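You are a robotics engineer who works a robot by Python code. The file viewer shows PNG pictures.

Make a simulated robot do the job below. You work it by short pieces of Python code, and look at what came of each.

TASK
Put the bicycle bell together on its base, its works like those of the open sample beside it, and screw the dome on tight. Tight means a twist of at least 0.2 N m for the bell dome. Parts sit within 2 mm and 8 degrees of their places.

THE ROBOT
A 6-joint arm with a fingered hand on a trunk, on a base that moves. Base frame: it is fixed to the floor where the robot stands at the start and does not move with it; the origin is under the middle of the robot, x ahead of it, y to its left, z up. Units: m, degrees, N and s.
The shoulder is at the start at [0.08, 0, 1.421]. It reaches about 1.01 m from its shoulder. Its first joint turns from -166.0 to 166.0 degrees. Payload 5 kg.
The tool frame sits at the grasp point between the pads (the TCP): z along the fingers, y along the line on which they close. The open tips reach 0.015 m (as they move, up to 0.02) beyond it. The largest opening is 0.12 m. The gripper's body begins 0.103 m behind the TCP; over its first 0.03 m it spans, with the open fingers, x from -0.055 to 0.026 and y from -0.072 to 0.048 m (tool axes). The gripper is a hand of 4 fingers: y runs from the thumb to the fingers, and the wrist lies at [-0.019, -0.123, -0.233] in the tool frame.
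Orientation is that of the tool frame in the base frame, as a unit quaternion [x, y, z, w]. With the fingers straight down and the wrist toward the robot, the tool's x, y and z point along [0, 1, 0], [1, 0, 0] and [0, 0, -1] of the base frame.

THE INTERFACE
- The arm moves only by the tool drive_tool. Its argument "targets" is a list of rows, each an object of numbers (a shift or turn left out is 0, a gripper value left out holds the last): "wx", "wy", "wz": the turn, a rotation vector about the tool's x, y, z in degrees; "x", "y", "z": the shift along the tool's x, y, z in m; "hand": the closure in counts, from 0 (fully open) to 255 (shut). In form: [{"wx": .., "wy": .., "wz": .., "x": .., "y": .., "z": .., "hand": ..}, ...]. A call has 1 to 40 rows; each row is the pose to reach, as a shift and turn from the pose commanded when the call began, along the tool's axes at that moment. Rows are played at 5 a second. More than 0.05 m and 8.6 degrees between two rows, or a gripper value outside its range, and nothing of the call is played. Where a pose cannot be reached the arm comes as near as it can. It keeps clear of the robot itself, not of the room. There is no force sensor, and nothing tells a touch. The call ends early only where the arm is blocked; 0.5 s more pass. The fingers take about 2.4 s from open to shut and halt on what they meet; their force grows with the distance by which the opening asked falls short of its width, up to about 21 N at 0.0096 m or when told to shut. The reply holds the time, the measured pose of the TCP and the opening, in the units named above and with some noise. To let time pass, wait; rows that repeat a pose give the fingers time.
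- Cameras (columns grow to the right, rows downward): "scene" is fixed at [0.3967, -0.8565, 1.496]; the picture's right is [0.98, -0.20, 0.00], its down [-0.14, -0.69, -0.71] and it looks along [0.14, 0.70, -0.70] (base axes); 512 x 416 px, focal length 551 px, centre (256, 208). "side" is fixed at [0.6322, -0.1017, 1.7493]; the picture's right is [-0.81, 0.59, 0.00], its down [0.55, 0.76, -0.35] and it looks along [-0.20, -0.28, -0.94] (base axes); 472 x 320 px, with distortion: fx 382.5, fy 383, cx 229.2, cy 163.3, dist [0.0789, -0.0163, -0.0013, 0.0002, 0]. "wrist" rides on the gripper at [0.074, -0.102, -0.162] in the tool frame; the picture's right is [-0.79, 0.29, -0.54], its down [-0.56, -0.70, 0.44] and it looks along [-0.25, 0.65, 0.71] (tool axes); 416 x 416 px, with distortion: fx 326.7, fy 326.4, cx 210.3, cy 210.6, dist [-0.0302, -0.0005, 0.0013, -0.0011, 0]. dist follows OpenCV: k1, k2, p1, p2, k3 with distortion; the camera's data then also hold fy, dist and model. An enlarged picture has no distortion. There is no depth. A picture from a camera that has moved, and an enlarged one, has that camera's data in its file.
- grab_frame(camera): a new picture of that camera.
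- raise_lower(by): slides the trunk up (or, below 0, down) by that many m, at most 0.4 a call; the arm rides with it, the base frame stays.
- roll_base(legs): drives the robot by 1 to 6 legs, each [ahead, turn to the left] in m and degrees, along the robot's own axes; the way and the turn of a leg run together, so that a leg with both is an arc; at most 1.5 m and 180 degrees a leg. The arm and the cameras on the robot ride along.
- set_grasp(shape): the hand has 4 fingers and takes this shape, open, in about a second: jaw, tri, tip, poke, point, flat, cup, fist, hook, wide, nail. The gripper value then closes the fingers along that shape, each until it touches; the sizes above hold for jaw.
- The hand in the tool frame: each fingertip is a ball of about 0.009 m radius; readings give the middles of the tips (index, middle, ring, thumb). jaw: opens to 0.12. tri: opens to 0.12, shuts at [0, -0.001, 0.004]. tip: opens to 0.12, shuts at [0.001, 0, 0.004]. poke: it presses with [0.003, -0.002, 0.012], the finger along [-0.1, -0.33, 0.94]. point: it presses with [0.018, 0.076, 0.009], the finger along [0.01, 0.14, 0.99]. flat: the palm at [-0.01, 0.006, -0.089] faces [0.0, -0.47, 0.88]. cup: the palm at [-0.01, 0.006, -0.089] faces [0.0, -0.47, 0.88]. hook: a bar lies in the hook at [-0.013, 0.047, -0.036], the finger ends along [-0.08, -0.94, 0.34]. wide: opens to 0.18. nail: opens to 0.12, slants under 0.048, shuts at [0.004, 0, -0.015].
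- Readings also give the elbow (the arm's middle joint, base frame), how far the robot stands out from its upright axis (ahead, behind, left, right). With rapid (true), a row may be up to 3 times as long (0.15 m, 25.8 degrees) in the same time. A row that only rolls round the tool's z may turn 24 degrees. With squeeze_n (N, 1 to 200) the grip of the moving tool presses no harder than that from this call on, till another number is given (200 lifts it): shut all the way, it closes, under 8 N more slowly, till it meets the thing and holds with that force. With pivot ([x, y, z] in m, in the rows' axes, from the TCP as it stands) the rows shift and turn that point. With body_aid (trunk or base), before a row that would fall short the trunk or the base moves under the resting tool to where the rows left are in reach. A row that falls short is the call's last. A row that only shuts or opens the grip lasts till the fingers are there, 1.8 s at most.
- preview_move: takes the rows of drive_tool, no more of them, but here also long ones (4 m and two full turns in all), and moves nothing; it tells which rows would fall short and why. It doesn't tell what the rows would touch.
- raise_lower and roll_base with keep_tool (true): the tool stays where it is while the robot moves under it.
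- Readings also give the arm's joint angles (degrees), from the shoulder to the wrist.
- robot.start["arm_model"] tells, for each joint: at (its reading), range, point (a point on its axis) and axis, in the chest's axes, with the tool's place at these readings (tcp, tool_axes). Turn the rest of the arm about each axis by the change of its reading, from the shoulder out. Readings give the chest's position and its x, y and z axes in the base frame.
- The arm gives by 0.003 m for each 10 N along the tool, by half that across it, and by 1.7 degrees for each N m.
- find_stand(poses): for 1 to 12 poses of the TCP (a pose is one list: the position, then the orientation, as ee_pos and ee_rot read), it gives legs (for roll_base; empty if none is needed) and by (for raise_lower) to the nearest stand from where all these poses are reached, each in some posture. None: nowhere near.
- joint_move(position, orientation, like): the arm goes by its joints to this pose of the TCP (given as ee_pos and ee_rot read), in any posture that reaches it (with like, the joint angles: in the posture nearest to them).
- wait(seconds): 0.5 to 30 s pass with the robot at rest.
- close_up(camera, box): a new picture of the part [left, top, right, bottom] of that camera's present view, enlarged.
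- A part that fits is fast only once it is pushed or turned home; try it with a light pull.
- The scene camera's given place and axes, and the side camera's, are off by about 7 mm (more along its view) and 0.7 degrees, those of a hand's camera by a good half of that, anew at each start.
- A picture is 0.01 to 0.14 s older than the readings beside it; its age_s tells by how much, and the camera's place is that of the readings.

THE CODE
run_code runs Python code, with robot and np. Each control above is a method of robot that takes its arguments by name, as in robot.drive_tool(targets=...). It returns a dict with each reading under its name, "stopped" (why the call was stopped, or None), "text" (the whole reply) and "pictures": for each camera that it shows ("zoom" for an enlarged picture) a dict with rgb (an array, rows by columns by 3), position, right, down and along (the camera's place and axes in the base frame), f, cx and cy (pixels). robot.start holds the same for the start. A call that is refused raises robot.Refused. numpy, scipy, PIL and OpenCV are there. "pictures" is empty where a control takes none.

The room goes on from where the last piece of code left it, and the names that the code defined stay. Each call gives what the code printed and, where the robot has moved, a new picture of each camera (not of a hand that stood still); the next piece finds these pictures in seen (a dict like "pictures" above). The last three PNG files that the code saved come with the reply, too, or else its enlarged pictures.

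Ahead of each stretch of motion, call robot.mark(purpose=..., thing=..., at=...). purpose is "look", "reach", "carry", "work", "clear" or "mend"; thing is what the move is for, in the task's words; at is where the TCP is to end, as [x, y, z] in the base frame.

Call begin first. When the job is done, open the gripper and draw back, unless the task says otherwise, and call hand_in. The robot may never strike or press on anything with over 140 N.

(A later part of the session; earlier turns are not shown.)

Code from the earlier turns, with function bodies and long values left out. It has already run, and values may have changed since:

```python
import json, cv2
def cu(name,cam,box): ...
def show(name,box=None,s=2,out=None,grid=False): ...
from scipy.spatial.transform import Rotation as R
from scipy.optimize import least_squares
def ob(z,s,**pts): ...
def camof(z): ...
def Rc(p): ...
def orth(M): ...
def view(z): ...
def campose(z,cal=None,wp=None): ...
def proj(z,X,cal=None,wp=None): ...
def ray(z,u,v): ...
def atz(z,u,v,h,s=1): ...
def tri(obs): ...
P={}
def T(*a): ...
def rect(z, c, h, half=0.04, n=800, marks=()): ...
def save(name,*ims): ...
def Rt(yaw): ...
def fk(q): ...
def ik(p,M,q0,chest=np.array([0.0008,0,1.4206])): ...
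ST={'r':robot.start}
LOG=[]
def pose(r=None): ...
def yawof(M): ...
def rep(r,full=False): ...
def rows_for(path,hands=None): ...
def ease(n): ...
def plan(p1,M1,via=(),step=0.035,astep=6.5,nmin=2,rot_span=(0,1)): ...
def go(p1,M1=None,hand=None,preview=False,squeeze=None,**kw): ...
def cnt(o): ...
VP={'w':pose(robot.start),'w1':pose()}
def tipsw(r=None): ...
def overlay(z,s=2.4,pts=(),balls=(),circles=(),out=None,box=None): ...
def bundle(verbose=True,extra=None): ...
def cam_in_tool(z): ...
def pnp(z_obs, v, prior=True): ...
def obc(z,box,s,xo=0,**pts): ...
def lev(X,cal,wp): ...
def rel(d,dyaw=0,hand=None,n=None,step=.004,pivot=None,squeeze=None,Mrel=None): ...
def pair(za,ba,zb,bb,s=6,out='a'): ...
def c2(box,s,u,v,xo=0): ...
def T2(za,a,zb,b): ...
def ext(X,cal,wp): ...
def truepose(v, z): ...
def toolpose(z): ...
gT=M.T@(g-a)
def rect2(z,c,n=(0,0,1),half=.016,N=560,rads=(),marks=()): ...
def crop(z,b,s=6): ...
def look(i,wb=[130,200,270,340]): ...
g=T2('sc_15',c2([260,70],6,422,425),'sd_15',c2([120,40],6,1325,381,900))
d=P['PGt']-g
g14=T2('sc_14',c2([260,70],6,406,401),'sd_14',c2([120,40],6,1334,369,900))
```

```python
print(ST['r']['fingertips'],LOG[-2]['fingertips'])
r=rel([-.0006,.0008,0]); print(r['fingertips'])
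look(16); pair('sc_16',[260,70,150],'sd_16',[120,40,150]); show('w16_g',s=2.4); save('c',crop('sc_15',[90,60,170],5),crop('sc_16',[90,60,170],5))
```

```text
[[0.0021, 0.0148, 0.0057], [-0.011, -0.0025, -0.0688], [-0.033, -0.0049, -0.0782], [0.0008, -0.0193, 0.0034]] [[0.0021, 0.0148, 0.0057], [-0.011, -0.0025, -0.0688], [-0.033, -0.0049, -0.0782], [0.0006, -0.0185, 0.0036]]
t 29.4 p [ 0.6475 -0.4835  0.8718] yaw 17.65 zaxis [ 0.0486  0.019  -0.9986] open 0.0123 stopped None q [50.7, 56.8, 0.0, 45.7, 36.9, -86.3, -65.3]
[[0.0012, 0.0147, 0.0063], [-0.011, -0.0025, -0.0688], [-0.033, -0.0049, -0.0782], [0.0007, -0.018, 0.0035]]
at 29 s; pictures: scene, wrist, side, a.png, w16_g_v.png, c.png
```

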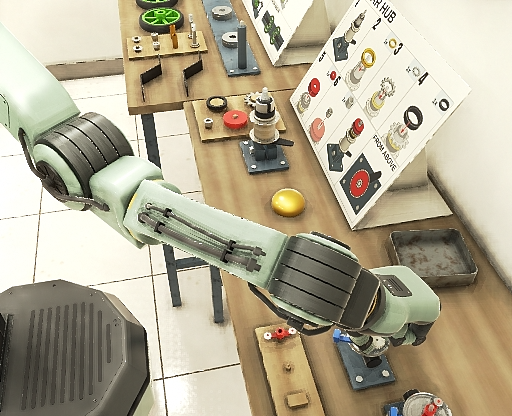

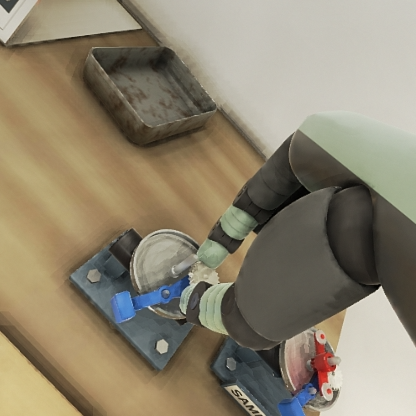

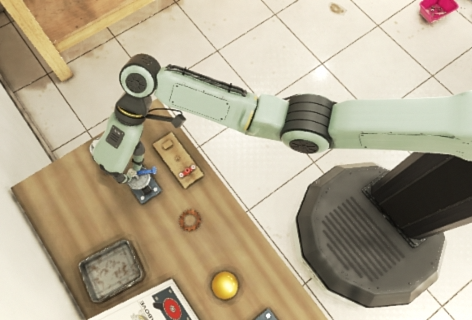

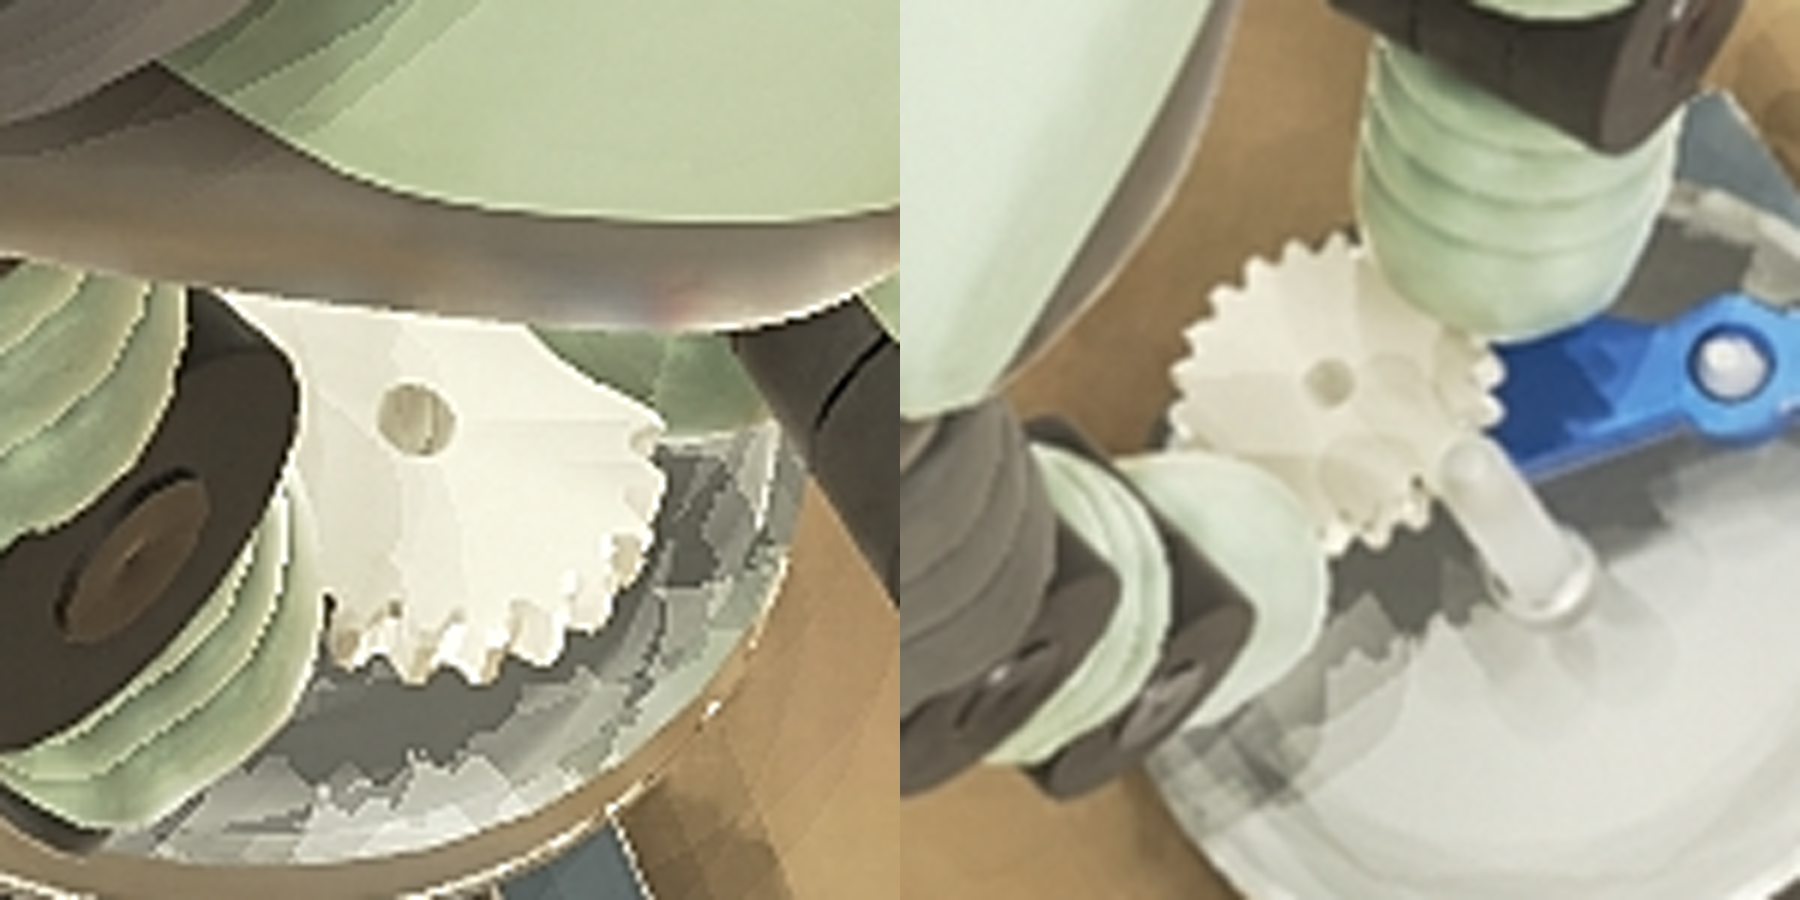

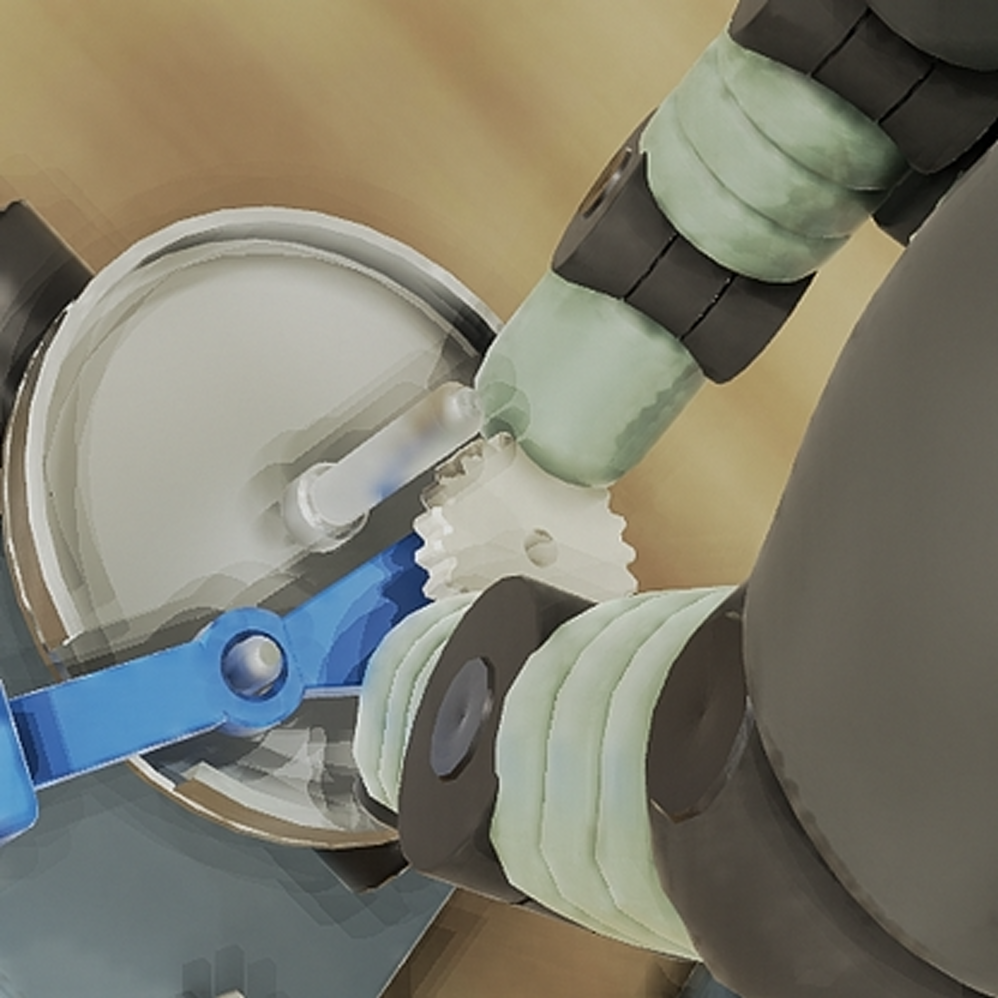

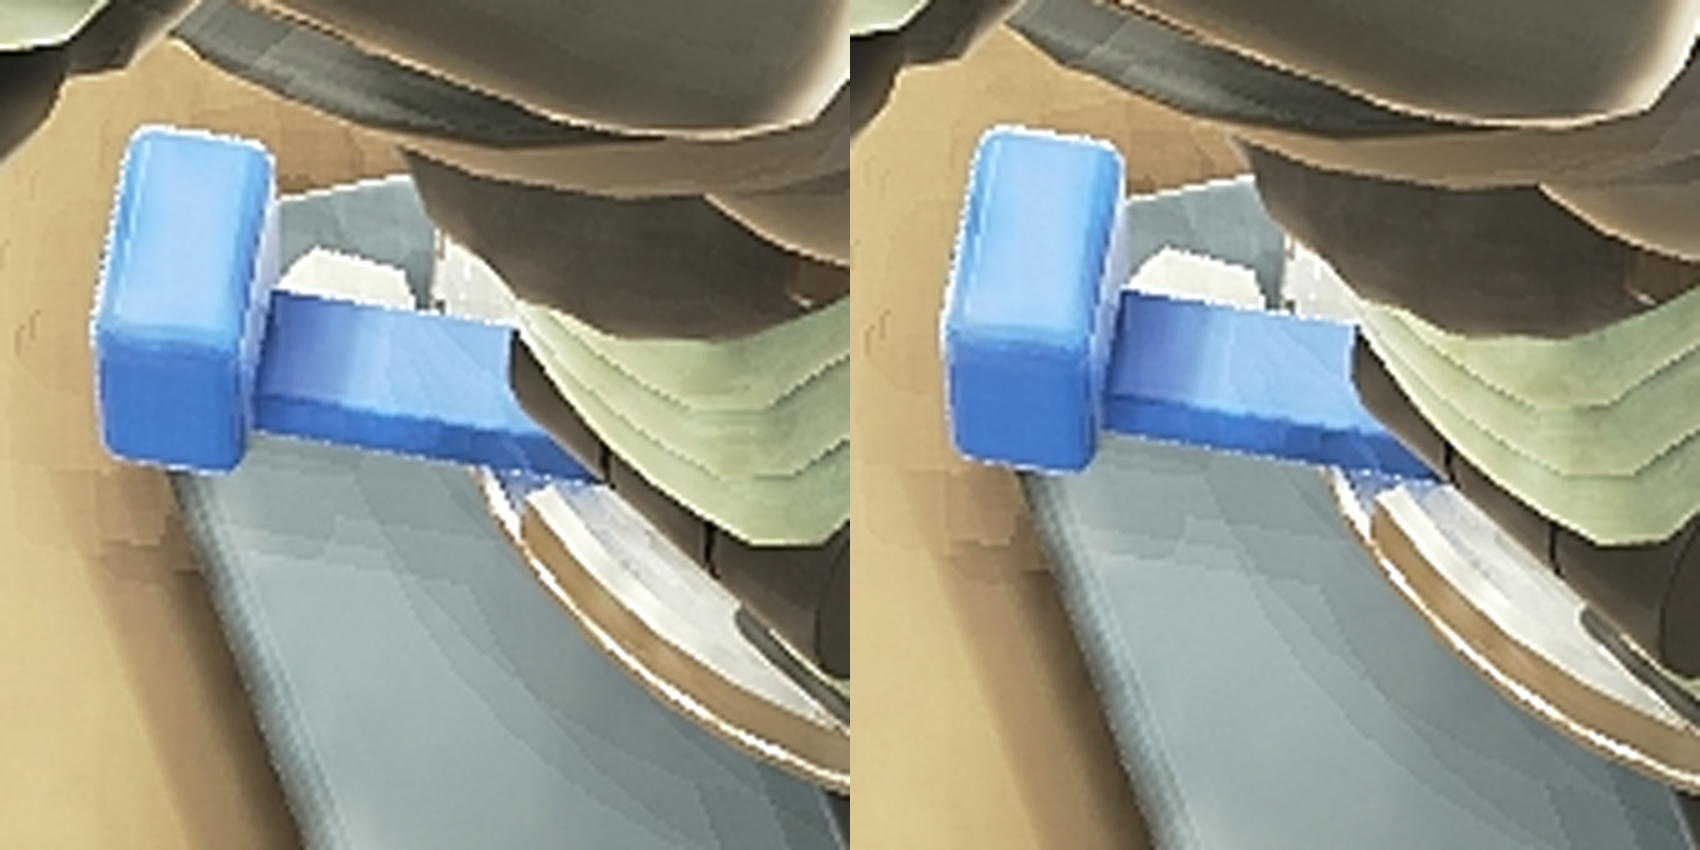

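```python
g=T2('sc_16',c2([260,70],6,416,420),'sd_16',c2([120,40],6,1329,382,900)); d=P['PGt']-g; print(d)
cu('sc_ped','scene',[245,325,330,394]); cu('sd_ped','side',[141,133,219,186])
def vline(z,c,zs,s,b):
    im=crop(z,b,s).copy()
    for h in zs:
        u=(proj(z,[c[0],c[1],h])-b[:2])*s; cv2.drawMarker(im,(int(u[0]),int(u[1])),(255,0,255),cv2.MARKER_CROSS,8,1)
    return im
u=proj('sc_ped',P['Gh']-[0,0,.008]).astype(int); v=proj('sd_ped',P['Gh']-[0,0,.008]).astype(int)
zs=P['Gh'][2]-np.arange(0,.018,.002)
save('a',vline('sc_ped',P['Gh'],zs,7,[u[0]-60,u[1]-60,120]),vline('sd_ped',P['Gh'],zs,7,[v[0]-60,v[1]-60,120]))
save('b',crop('w5_s',[110,20,130],7),crop('w1_sample',[20,40,130],7))
```

```text
[ 0.6473 -0.4825  0.8679] 0.2 0.1
[-0.0004  0.0004 -0.0066]
at 29 s; pictures: a.png, b.png
```

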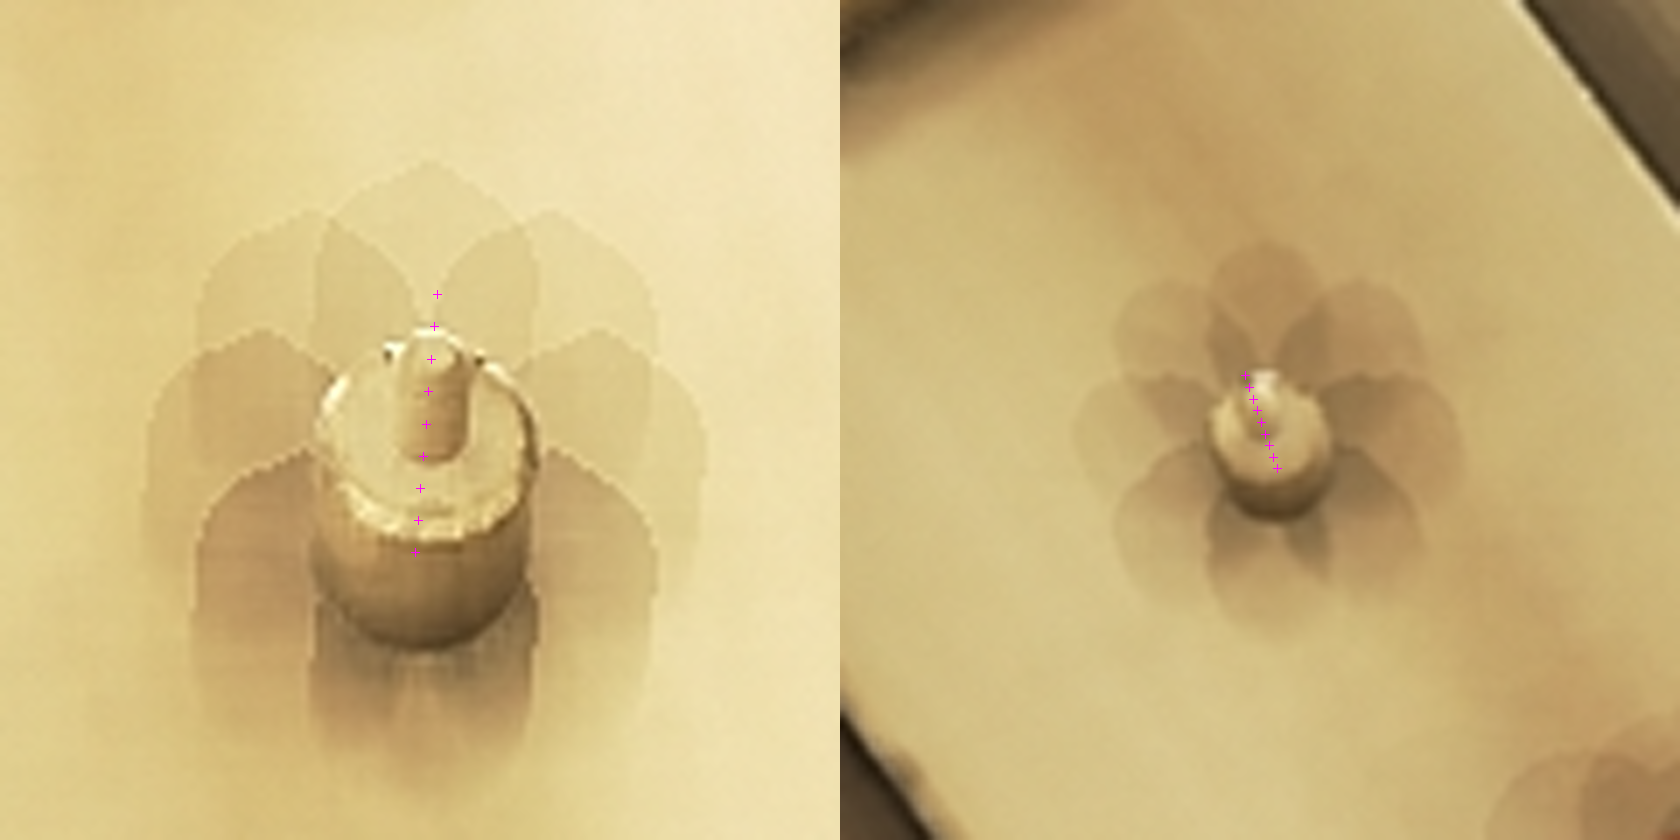

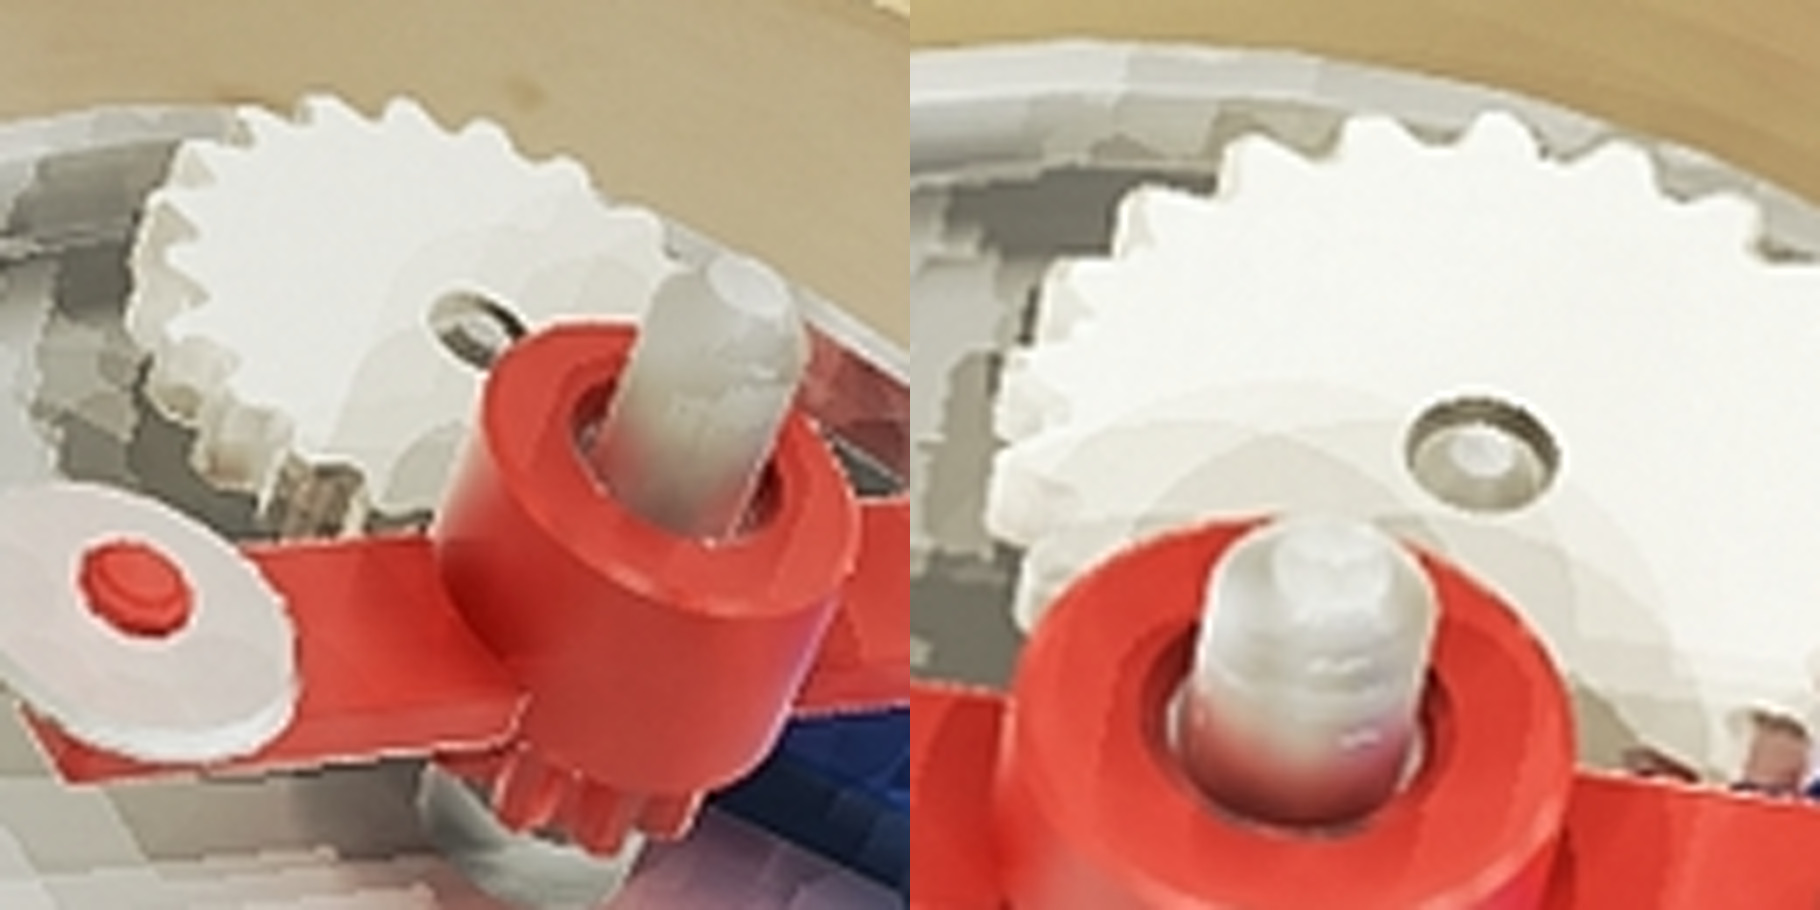

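```python
robot.mark(purpose='work',thing='bell gear',at=[.6475,-.4835,.869])
p,M=pose(); piv=p+M@gT; path=[]
for k,(rad,ang,tw) in enumerate([(.5,18,-2),(.8,18,-5),(.8,78,-6),(.8,138,-3),(.8,198,1),(.8,258,4),(.5,318,3),(0,0,0)]):
    Q=R.from_euler('z',tw,degrees=True).as_matrix()
    path.append((piv+Q@(p-piv)+rad*1e-3*np.array([np.cos(np.radians(ang)),np.sin(np.radians(ang)),0]),Q@M))
r=rep(robot.drive_tool(targets=rows_for(path))); print(r['fingertips'])
look(17); pair('sc_17',[260,70,150],'sd_17',[120,40,150]); show('w17_g',s=2.4); save('c',crop('sc_16',[90,60,170],5),crop('sc_17',[90,60,170],5))
```

```text
t 31.5 p [ 0.6478 -0.4823  0.8723] yaw 17.97 zaxis [ 0.0524  0.0212 -0.9984] open 0.0118 stopped None q [50.7, 56.9, 0.0, 45.4, 37.2, -86.5, -65.6]
[[0.003, 0.0092, 0.0032], [-0.0107, -0.0031, -0.0659], [-0.0327, -0.0064, -0.0757], [0.0011, -0.0159, 0.0025]]
at 31 s; pictures: scene, wrist, side, a.png, w17_g_v.png, c.png
```

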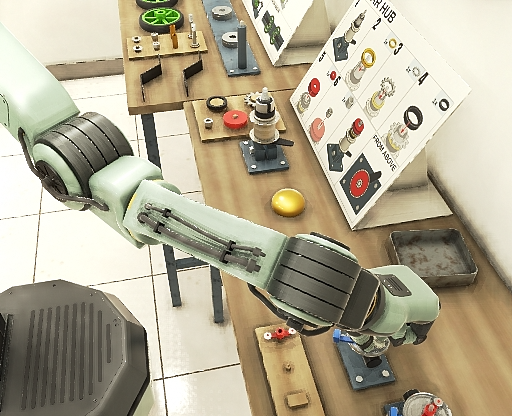

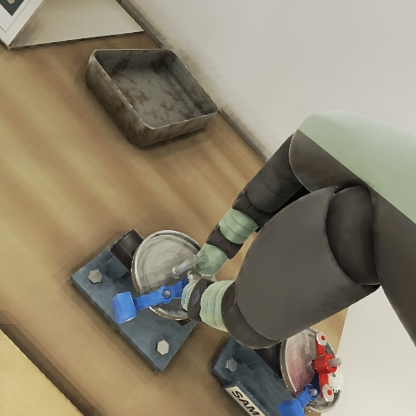

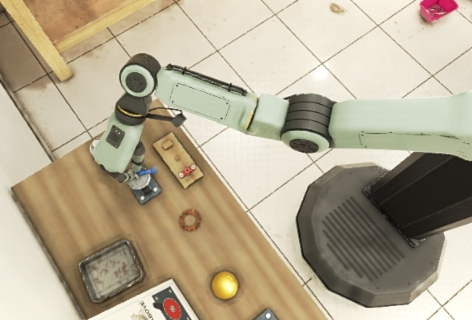

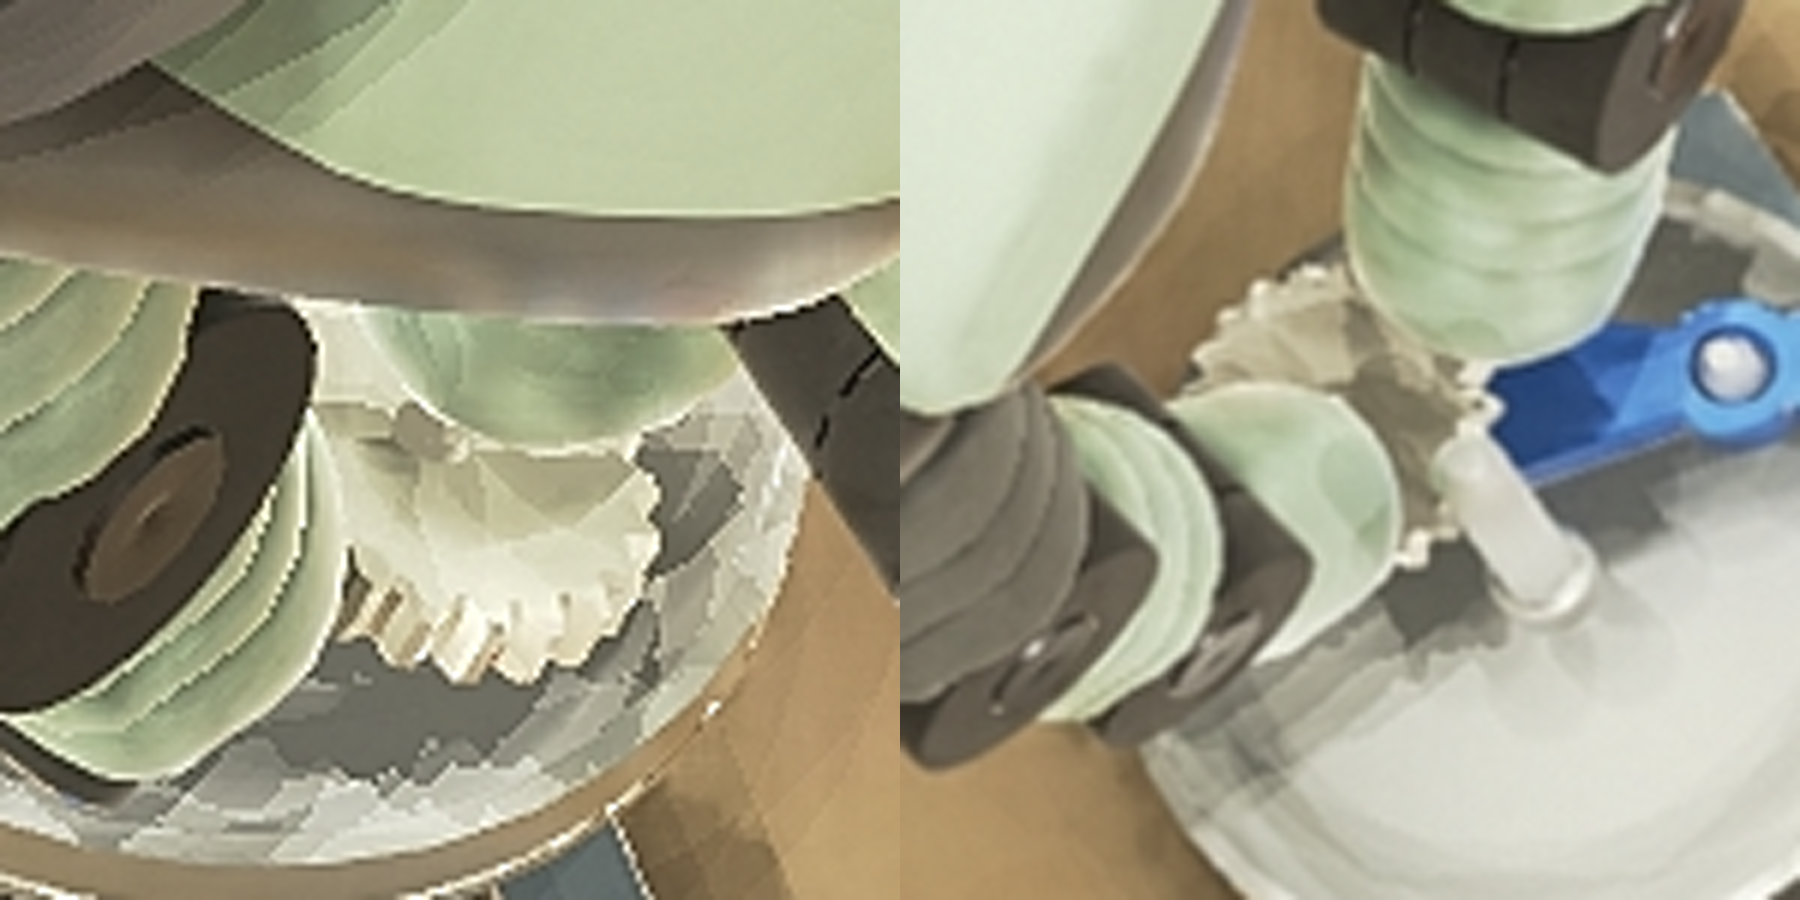

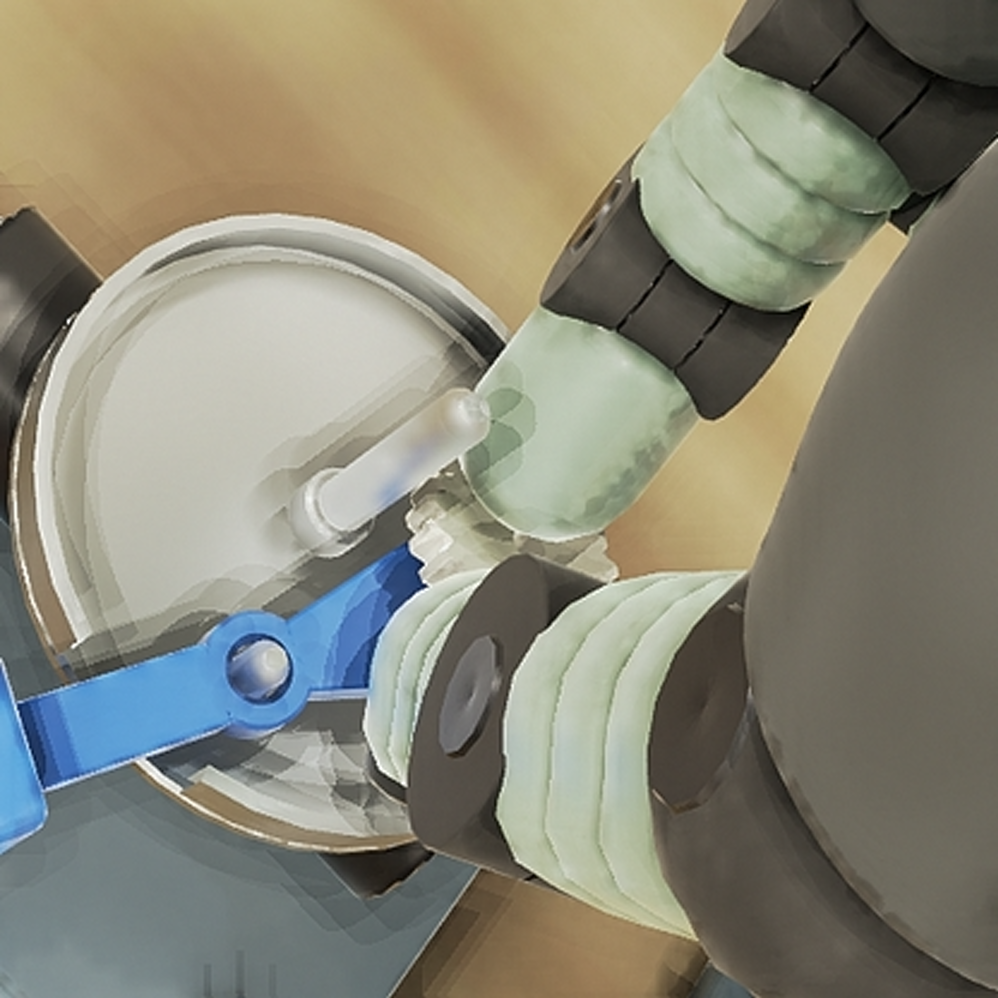

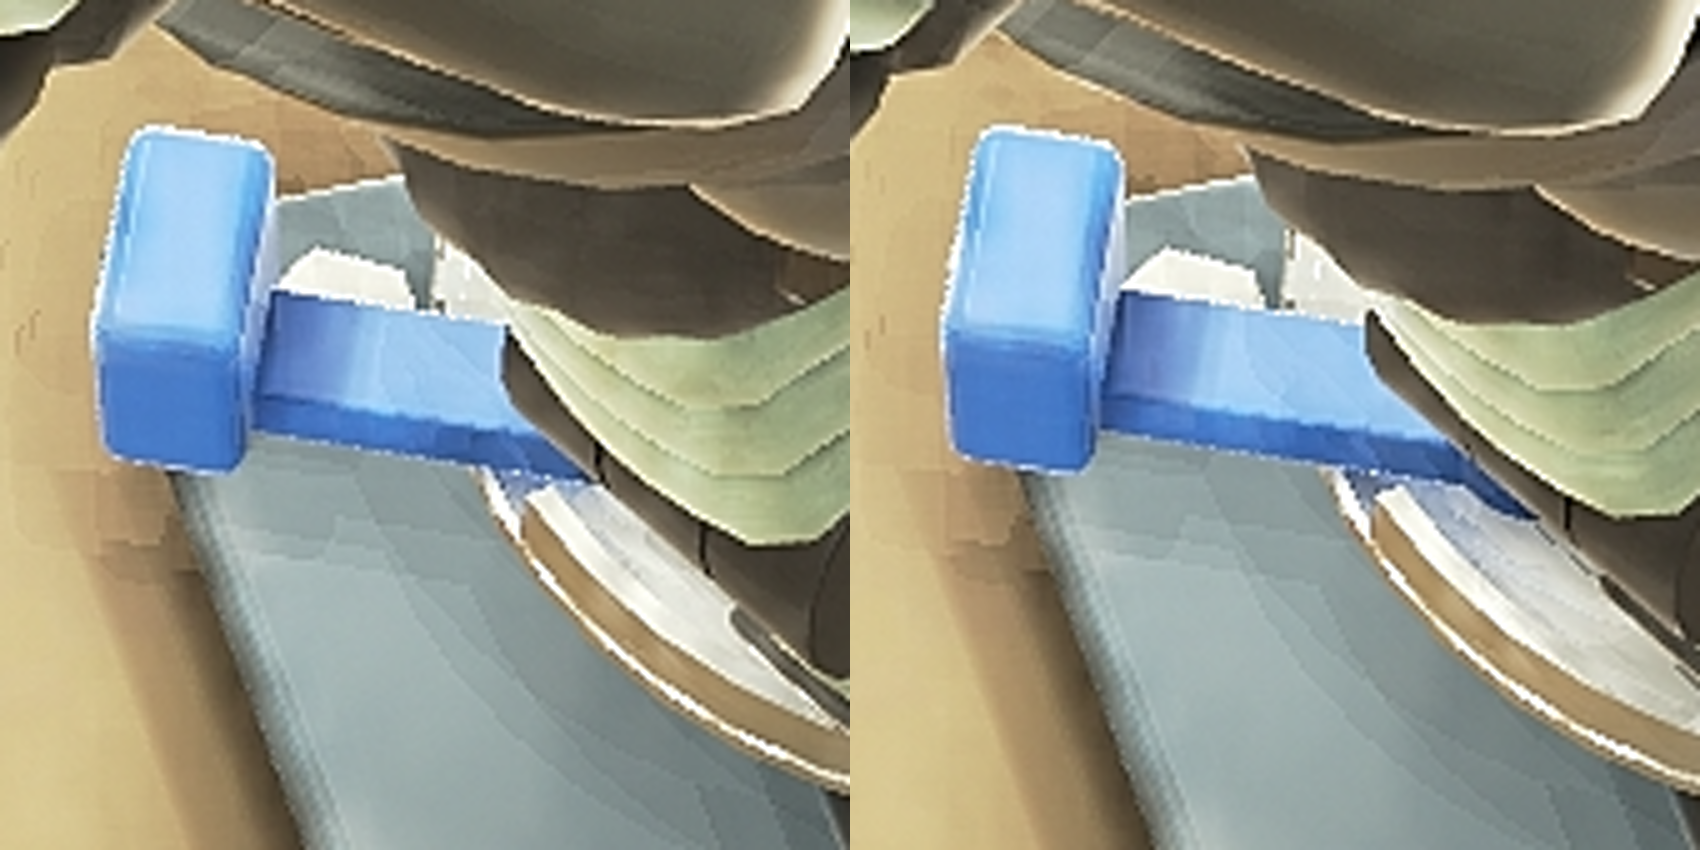

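```python
pnp([('w17_g',P['Pt'],np.array([473,409])/2.4),('w17_g',P['PLt'],np.array([274,657])/2.4)],'w17')
cu('w17_z','wrist',[170,240,240,310])
def drawgear(z,b,s,c,n,extra=()):
    im=crop(z,b,s).copy(); n=np.array(n,float)/np.linalg.norm(n); ex=np.cross([0,1,0],n); ex/=np.linalg.norm(ex); ey=np.cross(n,ex)
    a=np.linspace(0,2*np.pi,90)
    for rr,h,col in [(.0105,0,(255,0,0)),(.0017,0,(255,0,0)),(.0105,-.004,(0,140,0)),(.004,-.0083,(0,0,255))]:
        u=(proj(z,c+n*h+rr*(np.cos(a)[:,None]*ex+np.sin(a)[:,None]*ey))-b[:2])*s-.5
        cv2.polylines(im,[(u*16).round().astype(np.int32)],True,col,1,cv2.LINE_AA,4)
    for X in extra:
        u=(proj(z,X)-b[:2])*s; cv2.drawMarker(im,(int(u[0]),int(u[1])),(255,0,255),cv2.MARKER_CROSS,10,1)
    return im
def gearviews(i,c,n,out='a',wz=None):
    save(out,drawgear(wz or f'w{i}_g',[160,165,120],5,c,n,[P['PGt']]),drawgear(f'sc_{i}',[275,80,120],5,c,n,[P['PGt']]),drawgear(f'sd_{i}',[150,60,86],7,c,n,[P['PGt']])[:600])
def nvec(t,az): t,az=np.radians([t,az]); return np.array([np.sin(t)*np.cos(az),np.sin(t)*np.sin(az),np.cos(t)])
b0=np.array([*P['PGt'][:2],.8596]); n=nvec(15,18)
gearviews(17,b0+n*.0083,n); show('w17_z',s=2.4)
```

```text
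w17 [-0.52 -0.07  0.5 ] [-0.    0.03 -0.02] [ 0.9 -0.7 -0.9  0.8]
at 31 s; pictures: a.png, w17_z_v.png
```

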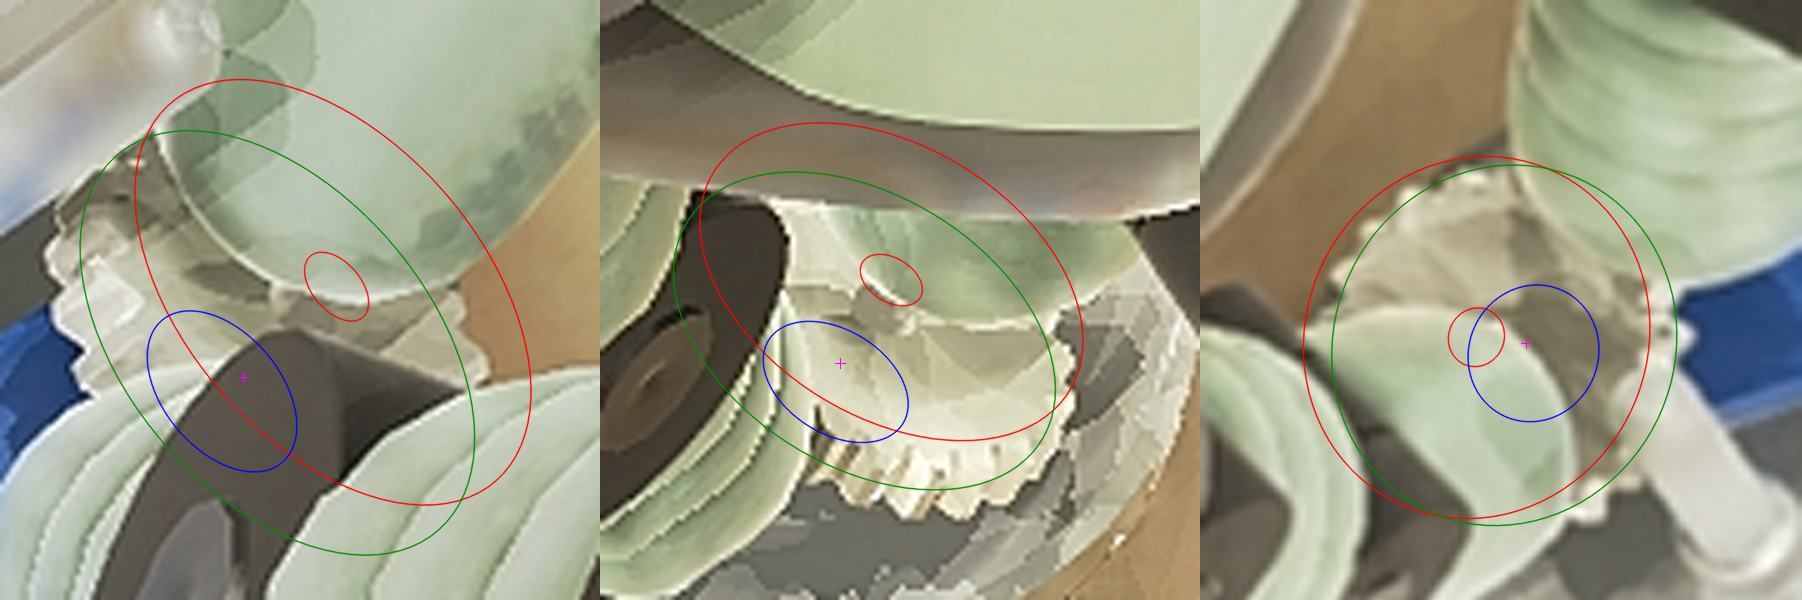

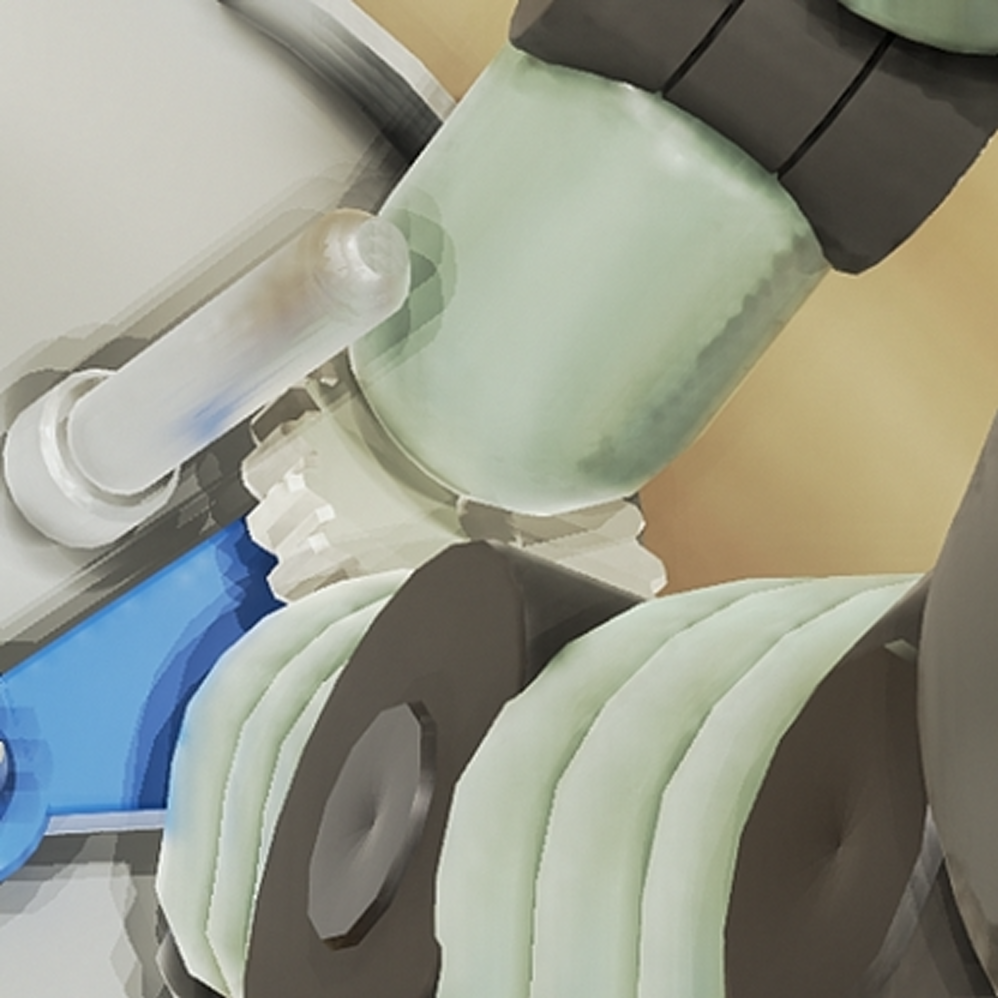

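```python
def fitgear(pts,c0,n0,Rg=.0105):
    a=np.linspace(0,2*np.pi,720)
    def f(x):
        c=x[:3]; n=np.array([x[3],x[4],1]); n/=np.linalg.norm(n); ex=np.cross([0,1,0],n); ex/=np.linalg.norm(ex); ey=np.cross(n,ex); r=[]
        for z,uv,h in pts:
            o,d=ray(z,*uv); cc=c+n*h; X=o+d*((cc-o)@n)/(d@n); r.append((np.linalg.norm(X-cc)-Rg)*1000)
        return r
    s=least_squares(f,np.r_[c0,n0[:2]/n0[2]],x_scale=[1e-3]*3+[.1]*2); n=np.array([*s.x[3:],1]); n/=np.linalg.norm(n)
    print('c',s.x[:3],'tilt',np.degrees(np.arccos(n[2])),'az',np.degrees(np.arctan2(n[1],n[0])),'res',s.fun.round(2),'foot-pin',s.x[:3]-n*.0083-P['PGt']); return s.x[:3],n
pts=[('w17_g',c2([160,165],5,*p),h) for p,h in [((463,292),0),((487,362),0),((45,257),-.004),((52,327),-.004),((80,390),-.004)]]
pts+=[('sc_17',c2([275,80],5,*p,600),h) for p,h in [((905,515),-.004),((960,518),-.004),((1010,503),-.004),((860,500),-.004),((1075,352),0),((1075,395),0)]]
pts+=[('sd_17',c2([150,60],7,*p,1200),h) for p,h in [((1402,185),0),((1360,222),0),((1330,275),0),((1692,333),-.004),((1595,520),-.004)]]
c17,n17=fitgear(pts,b0+n*.006,n); gearviews(17,c17,n17)
a,M=toolpose('w17_g'); tw=a+np.array(ST['r']['fingertips'])[[0,3]]@M.T; print(tw,(tw-c17)@n17,(tw-c17)@M)
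```

```text
c [ 0.649  -0.4816  0.8646] tilt 19.794744737639405 az 28.685754643863138 res [ 0.16 -0.44  0.1   0.   -0.08  0.06  0.11  0.11 -0.22  0.25  0.04  0.5   0.31  0.03  0.43  0.43] foot-pin [-0.0003 -0.0009 -0.0045]
[[ 0.6556 -0.477   0.8695]
 [ 0.6323 -0.4866  0.8688]] [ 0.0073 -0.0019] [[ 0.0024  0.0079 -0.0044]
 [ 0.0005 -0.0172 -0.0051]]
at 31 s; pictures: a.png
```

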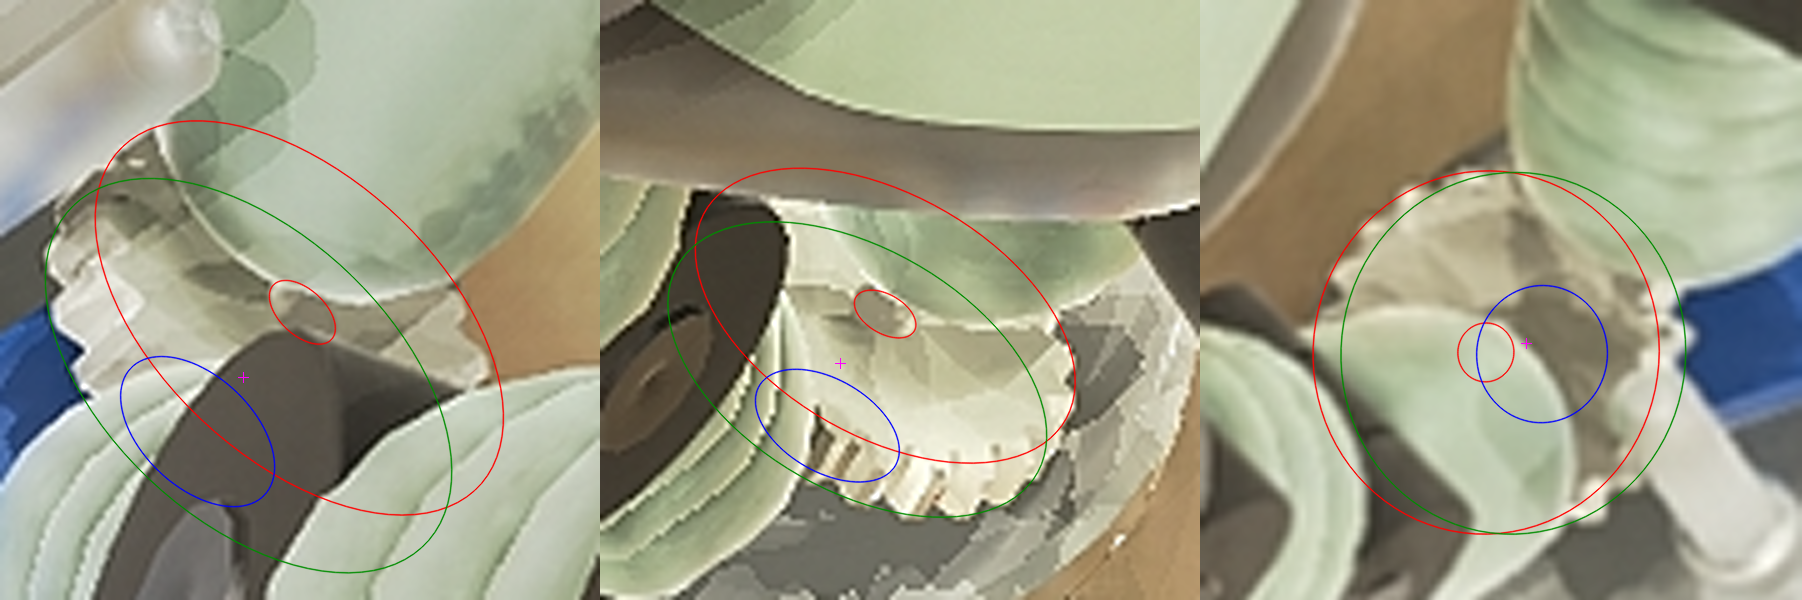

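```python
robot.mark(purpose='clear',thing='bell gear',at=[.6478,-.4823,.875])
p,M=pose()
r=rep(robot.drive_tool(targets=rows_for([(p+[0,0,dz],M) for dz in (.001,.0025,.004,.005)],[cnt(.016),cnt(.024),cnt(.032),cnt(.032)]))); print(r['fingertips'])
look(18); pair('sc_18',[260,70,150],'sd_18',[120,40,150]); show('w18_g',s=2.4); show('sc_18',s=2.4)
```

```text
t 32.8 p [ 0.6469 -0.4798  0.8736] yaw 18.06 zaxis [ 0.0504  0.0252 -0.9984] open 0.0338 stopped None q [50.7, 56.7, 0.0, 46.2, 37.1, -87.0, -65.1]
[[0.0007, 0.0269, 0.0053], [-0.0111, -0.0039, -0.0589], [-0.0331, -0.008, -0.0682], [0.0, -0.027, 0.003]]
at 33 s; pictures: scene, wrist, side, a.png, w18_g_v.png, sc_18_v.png
```

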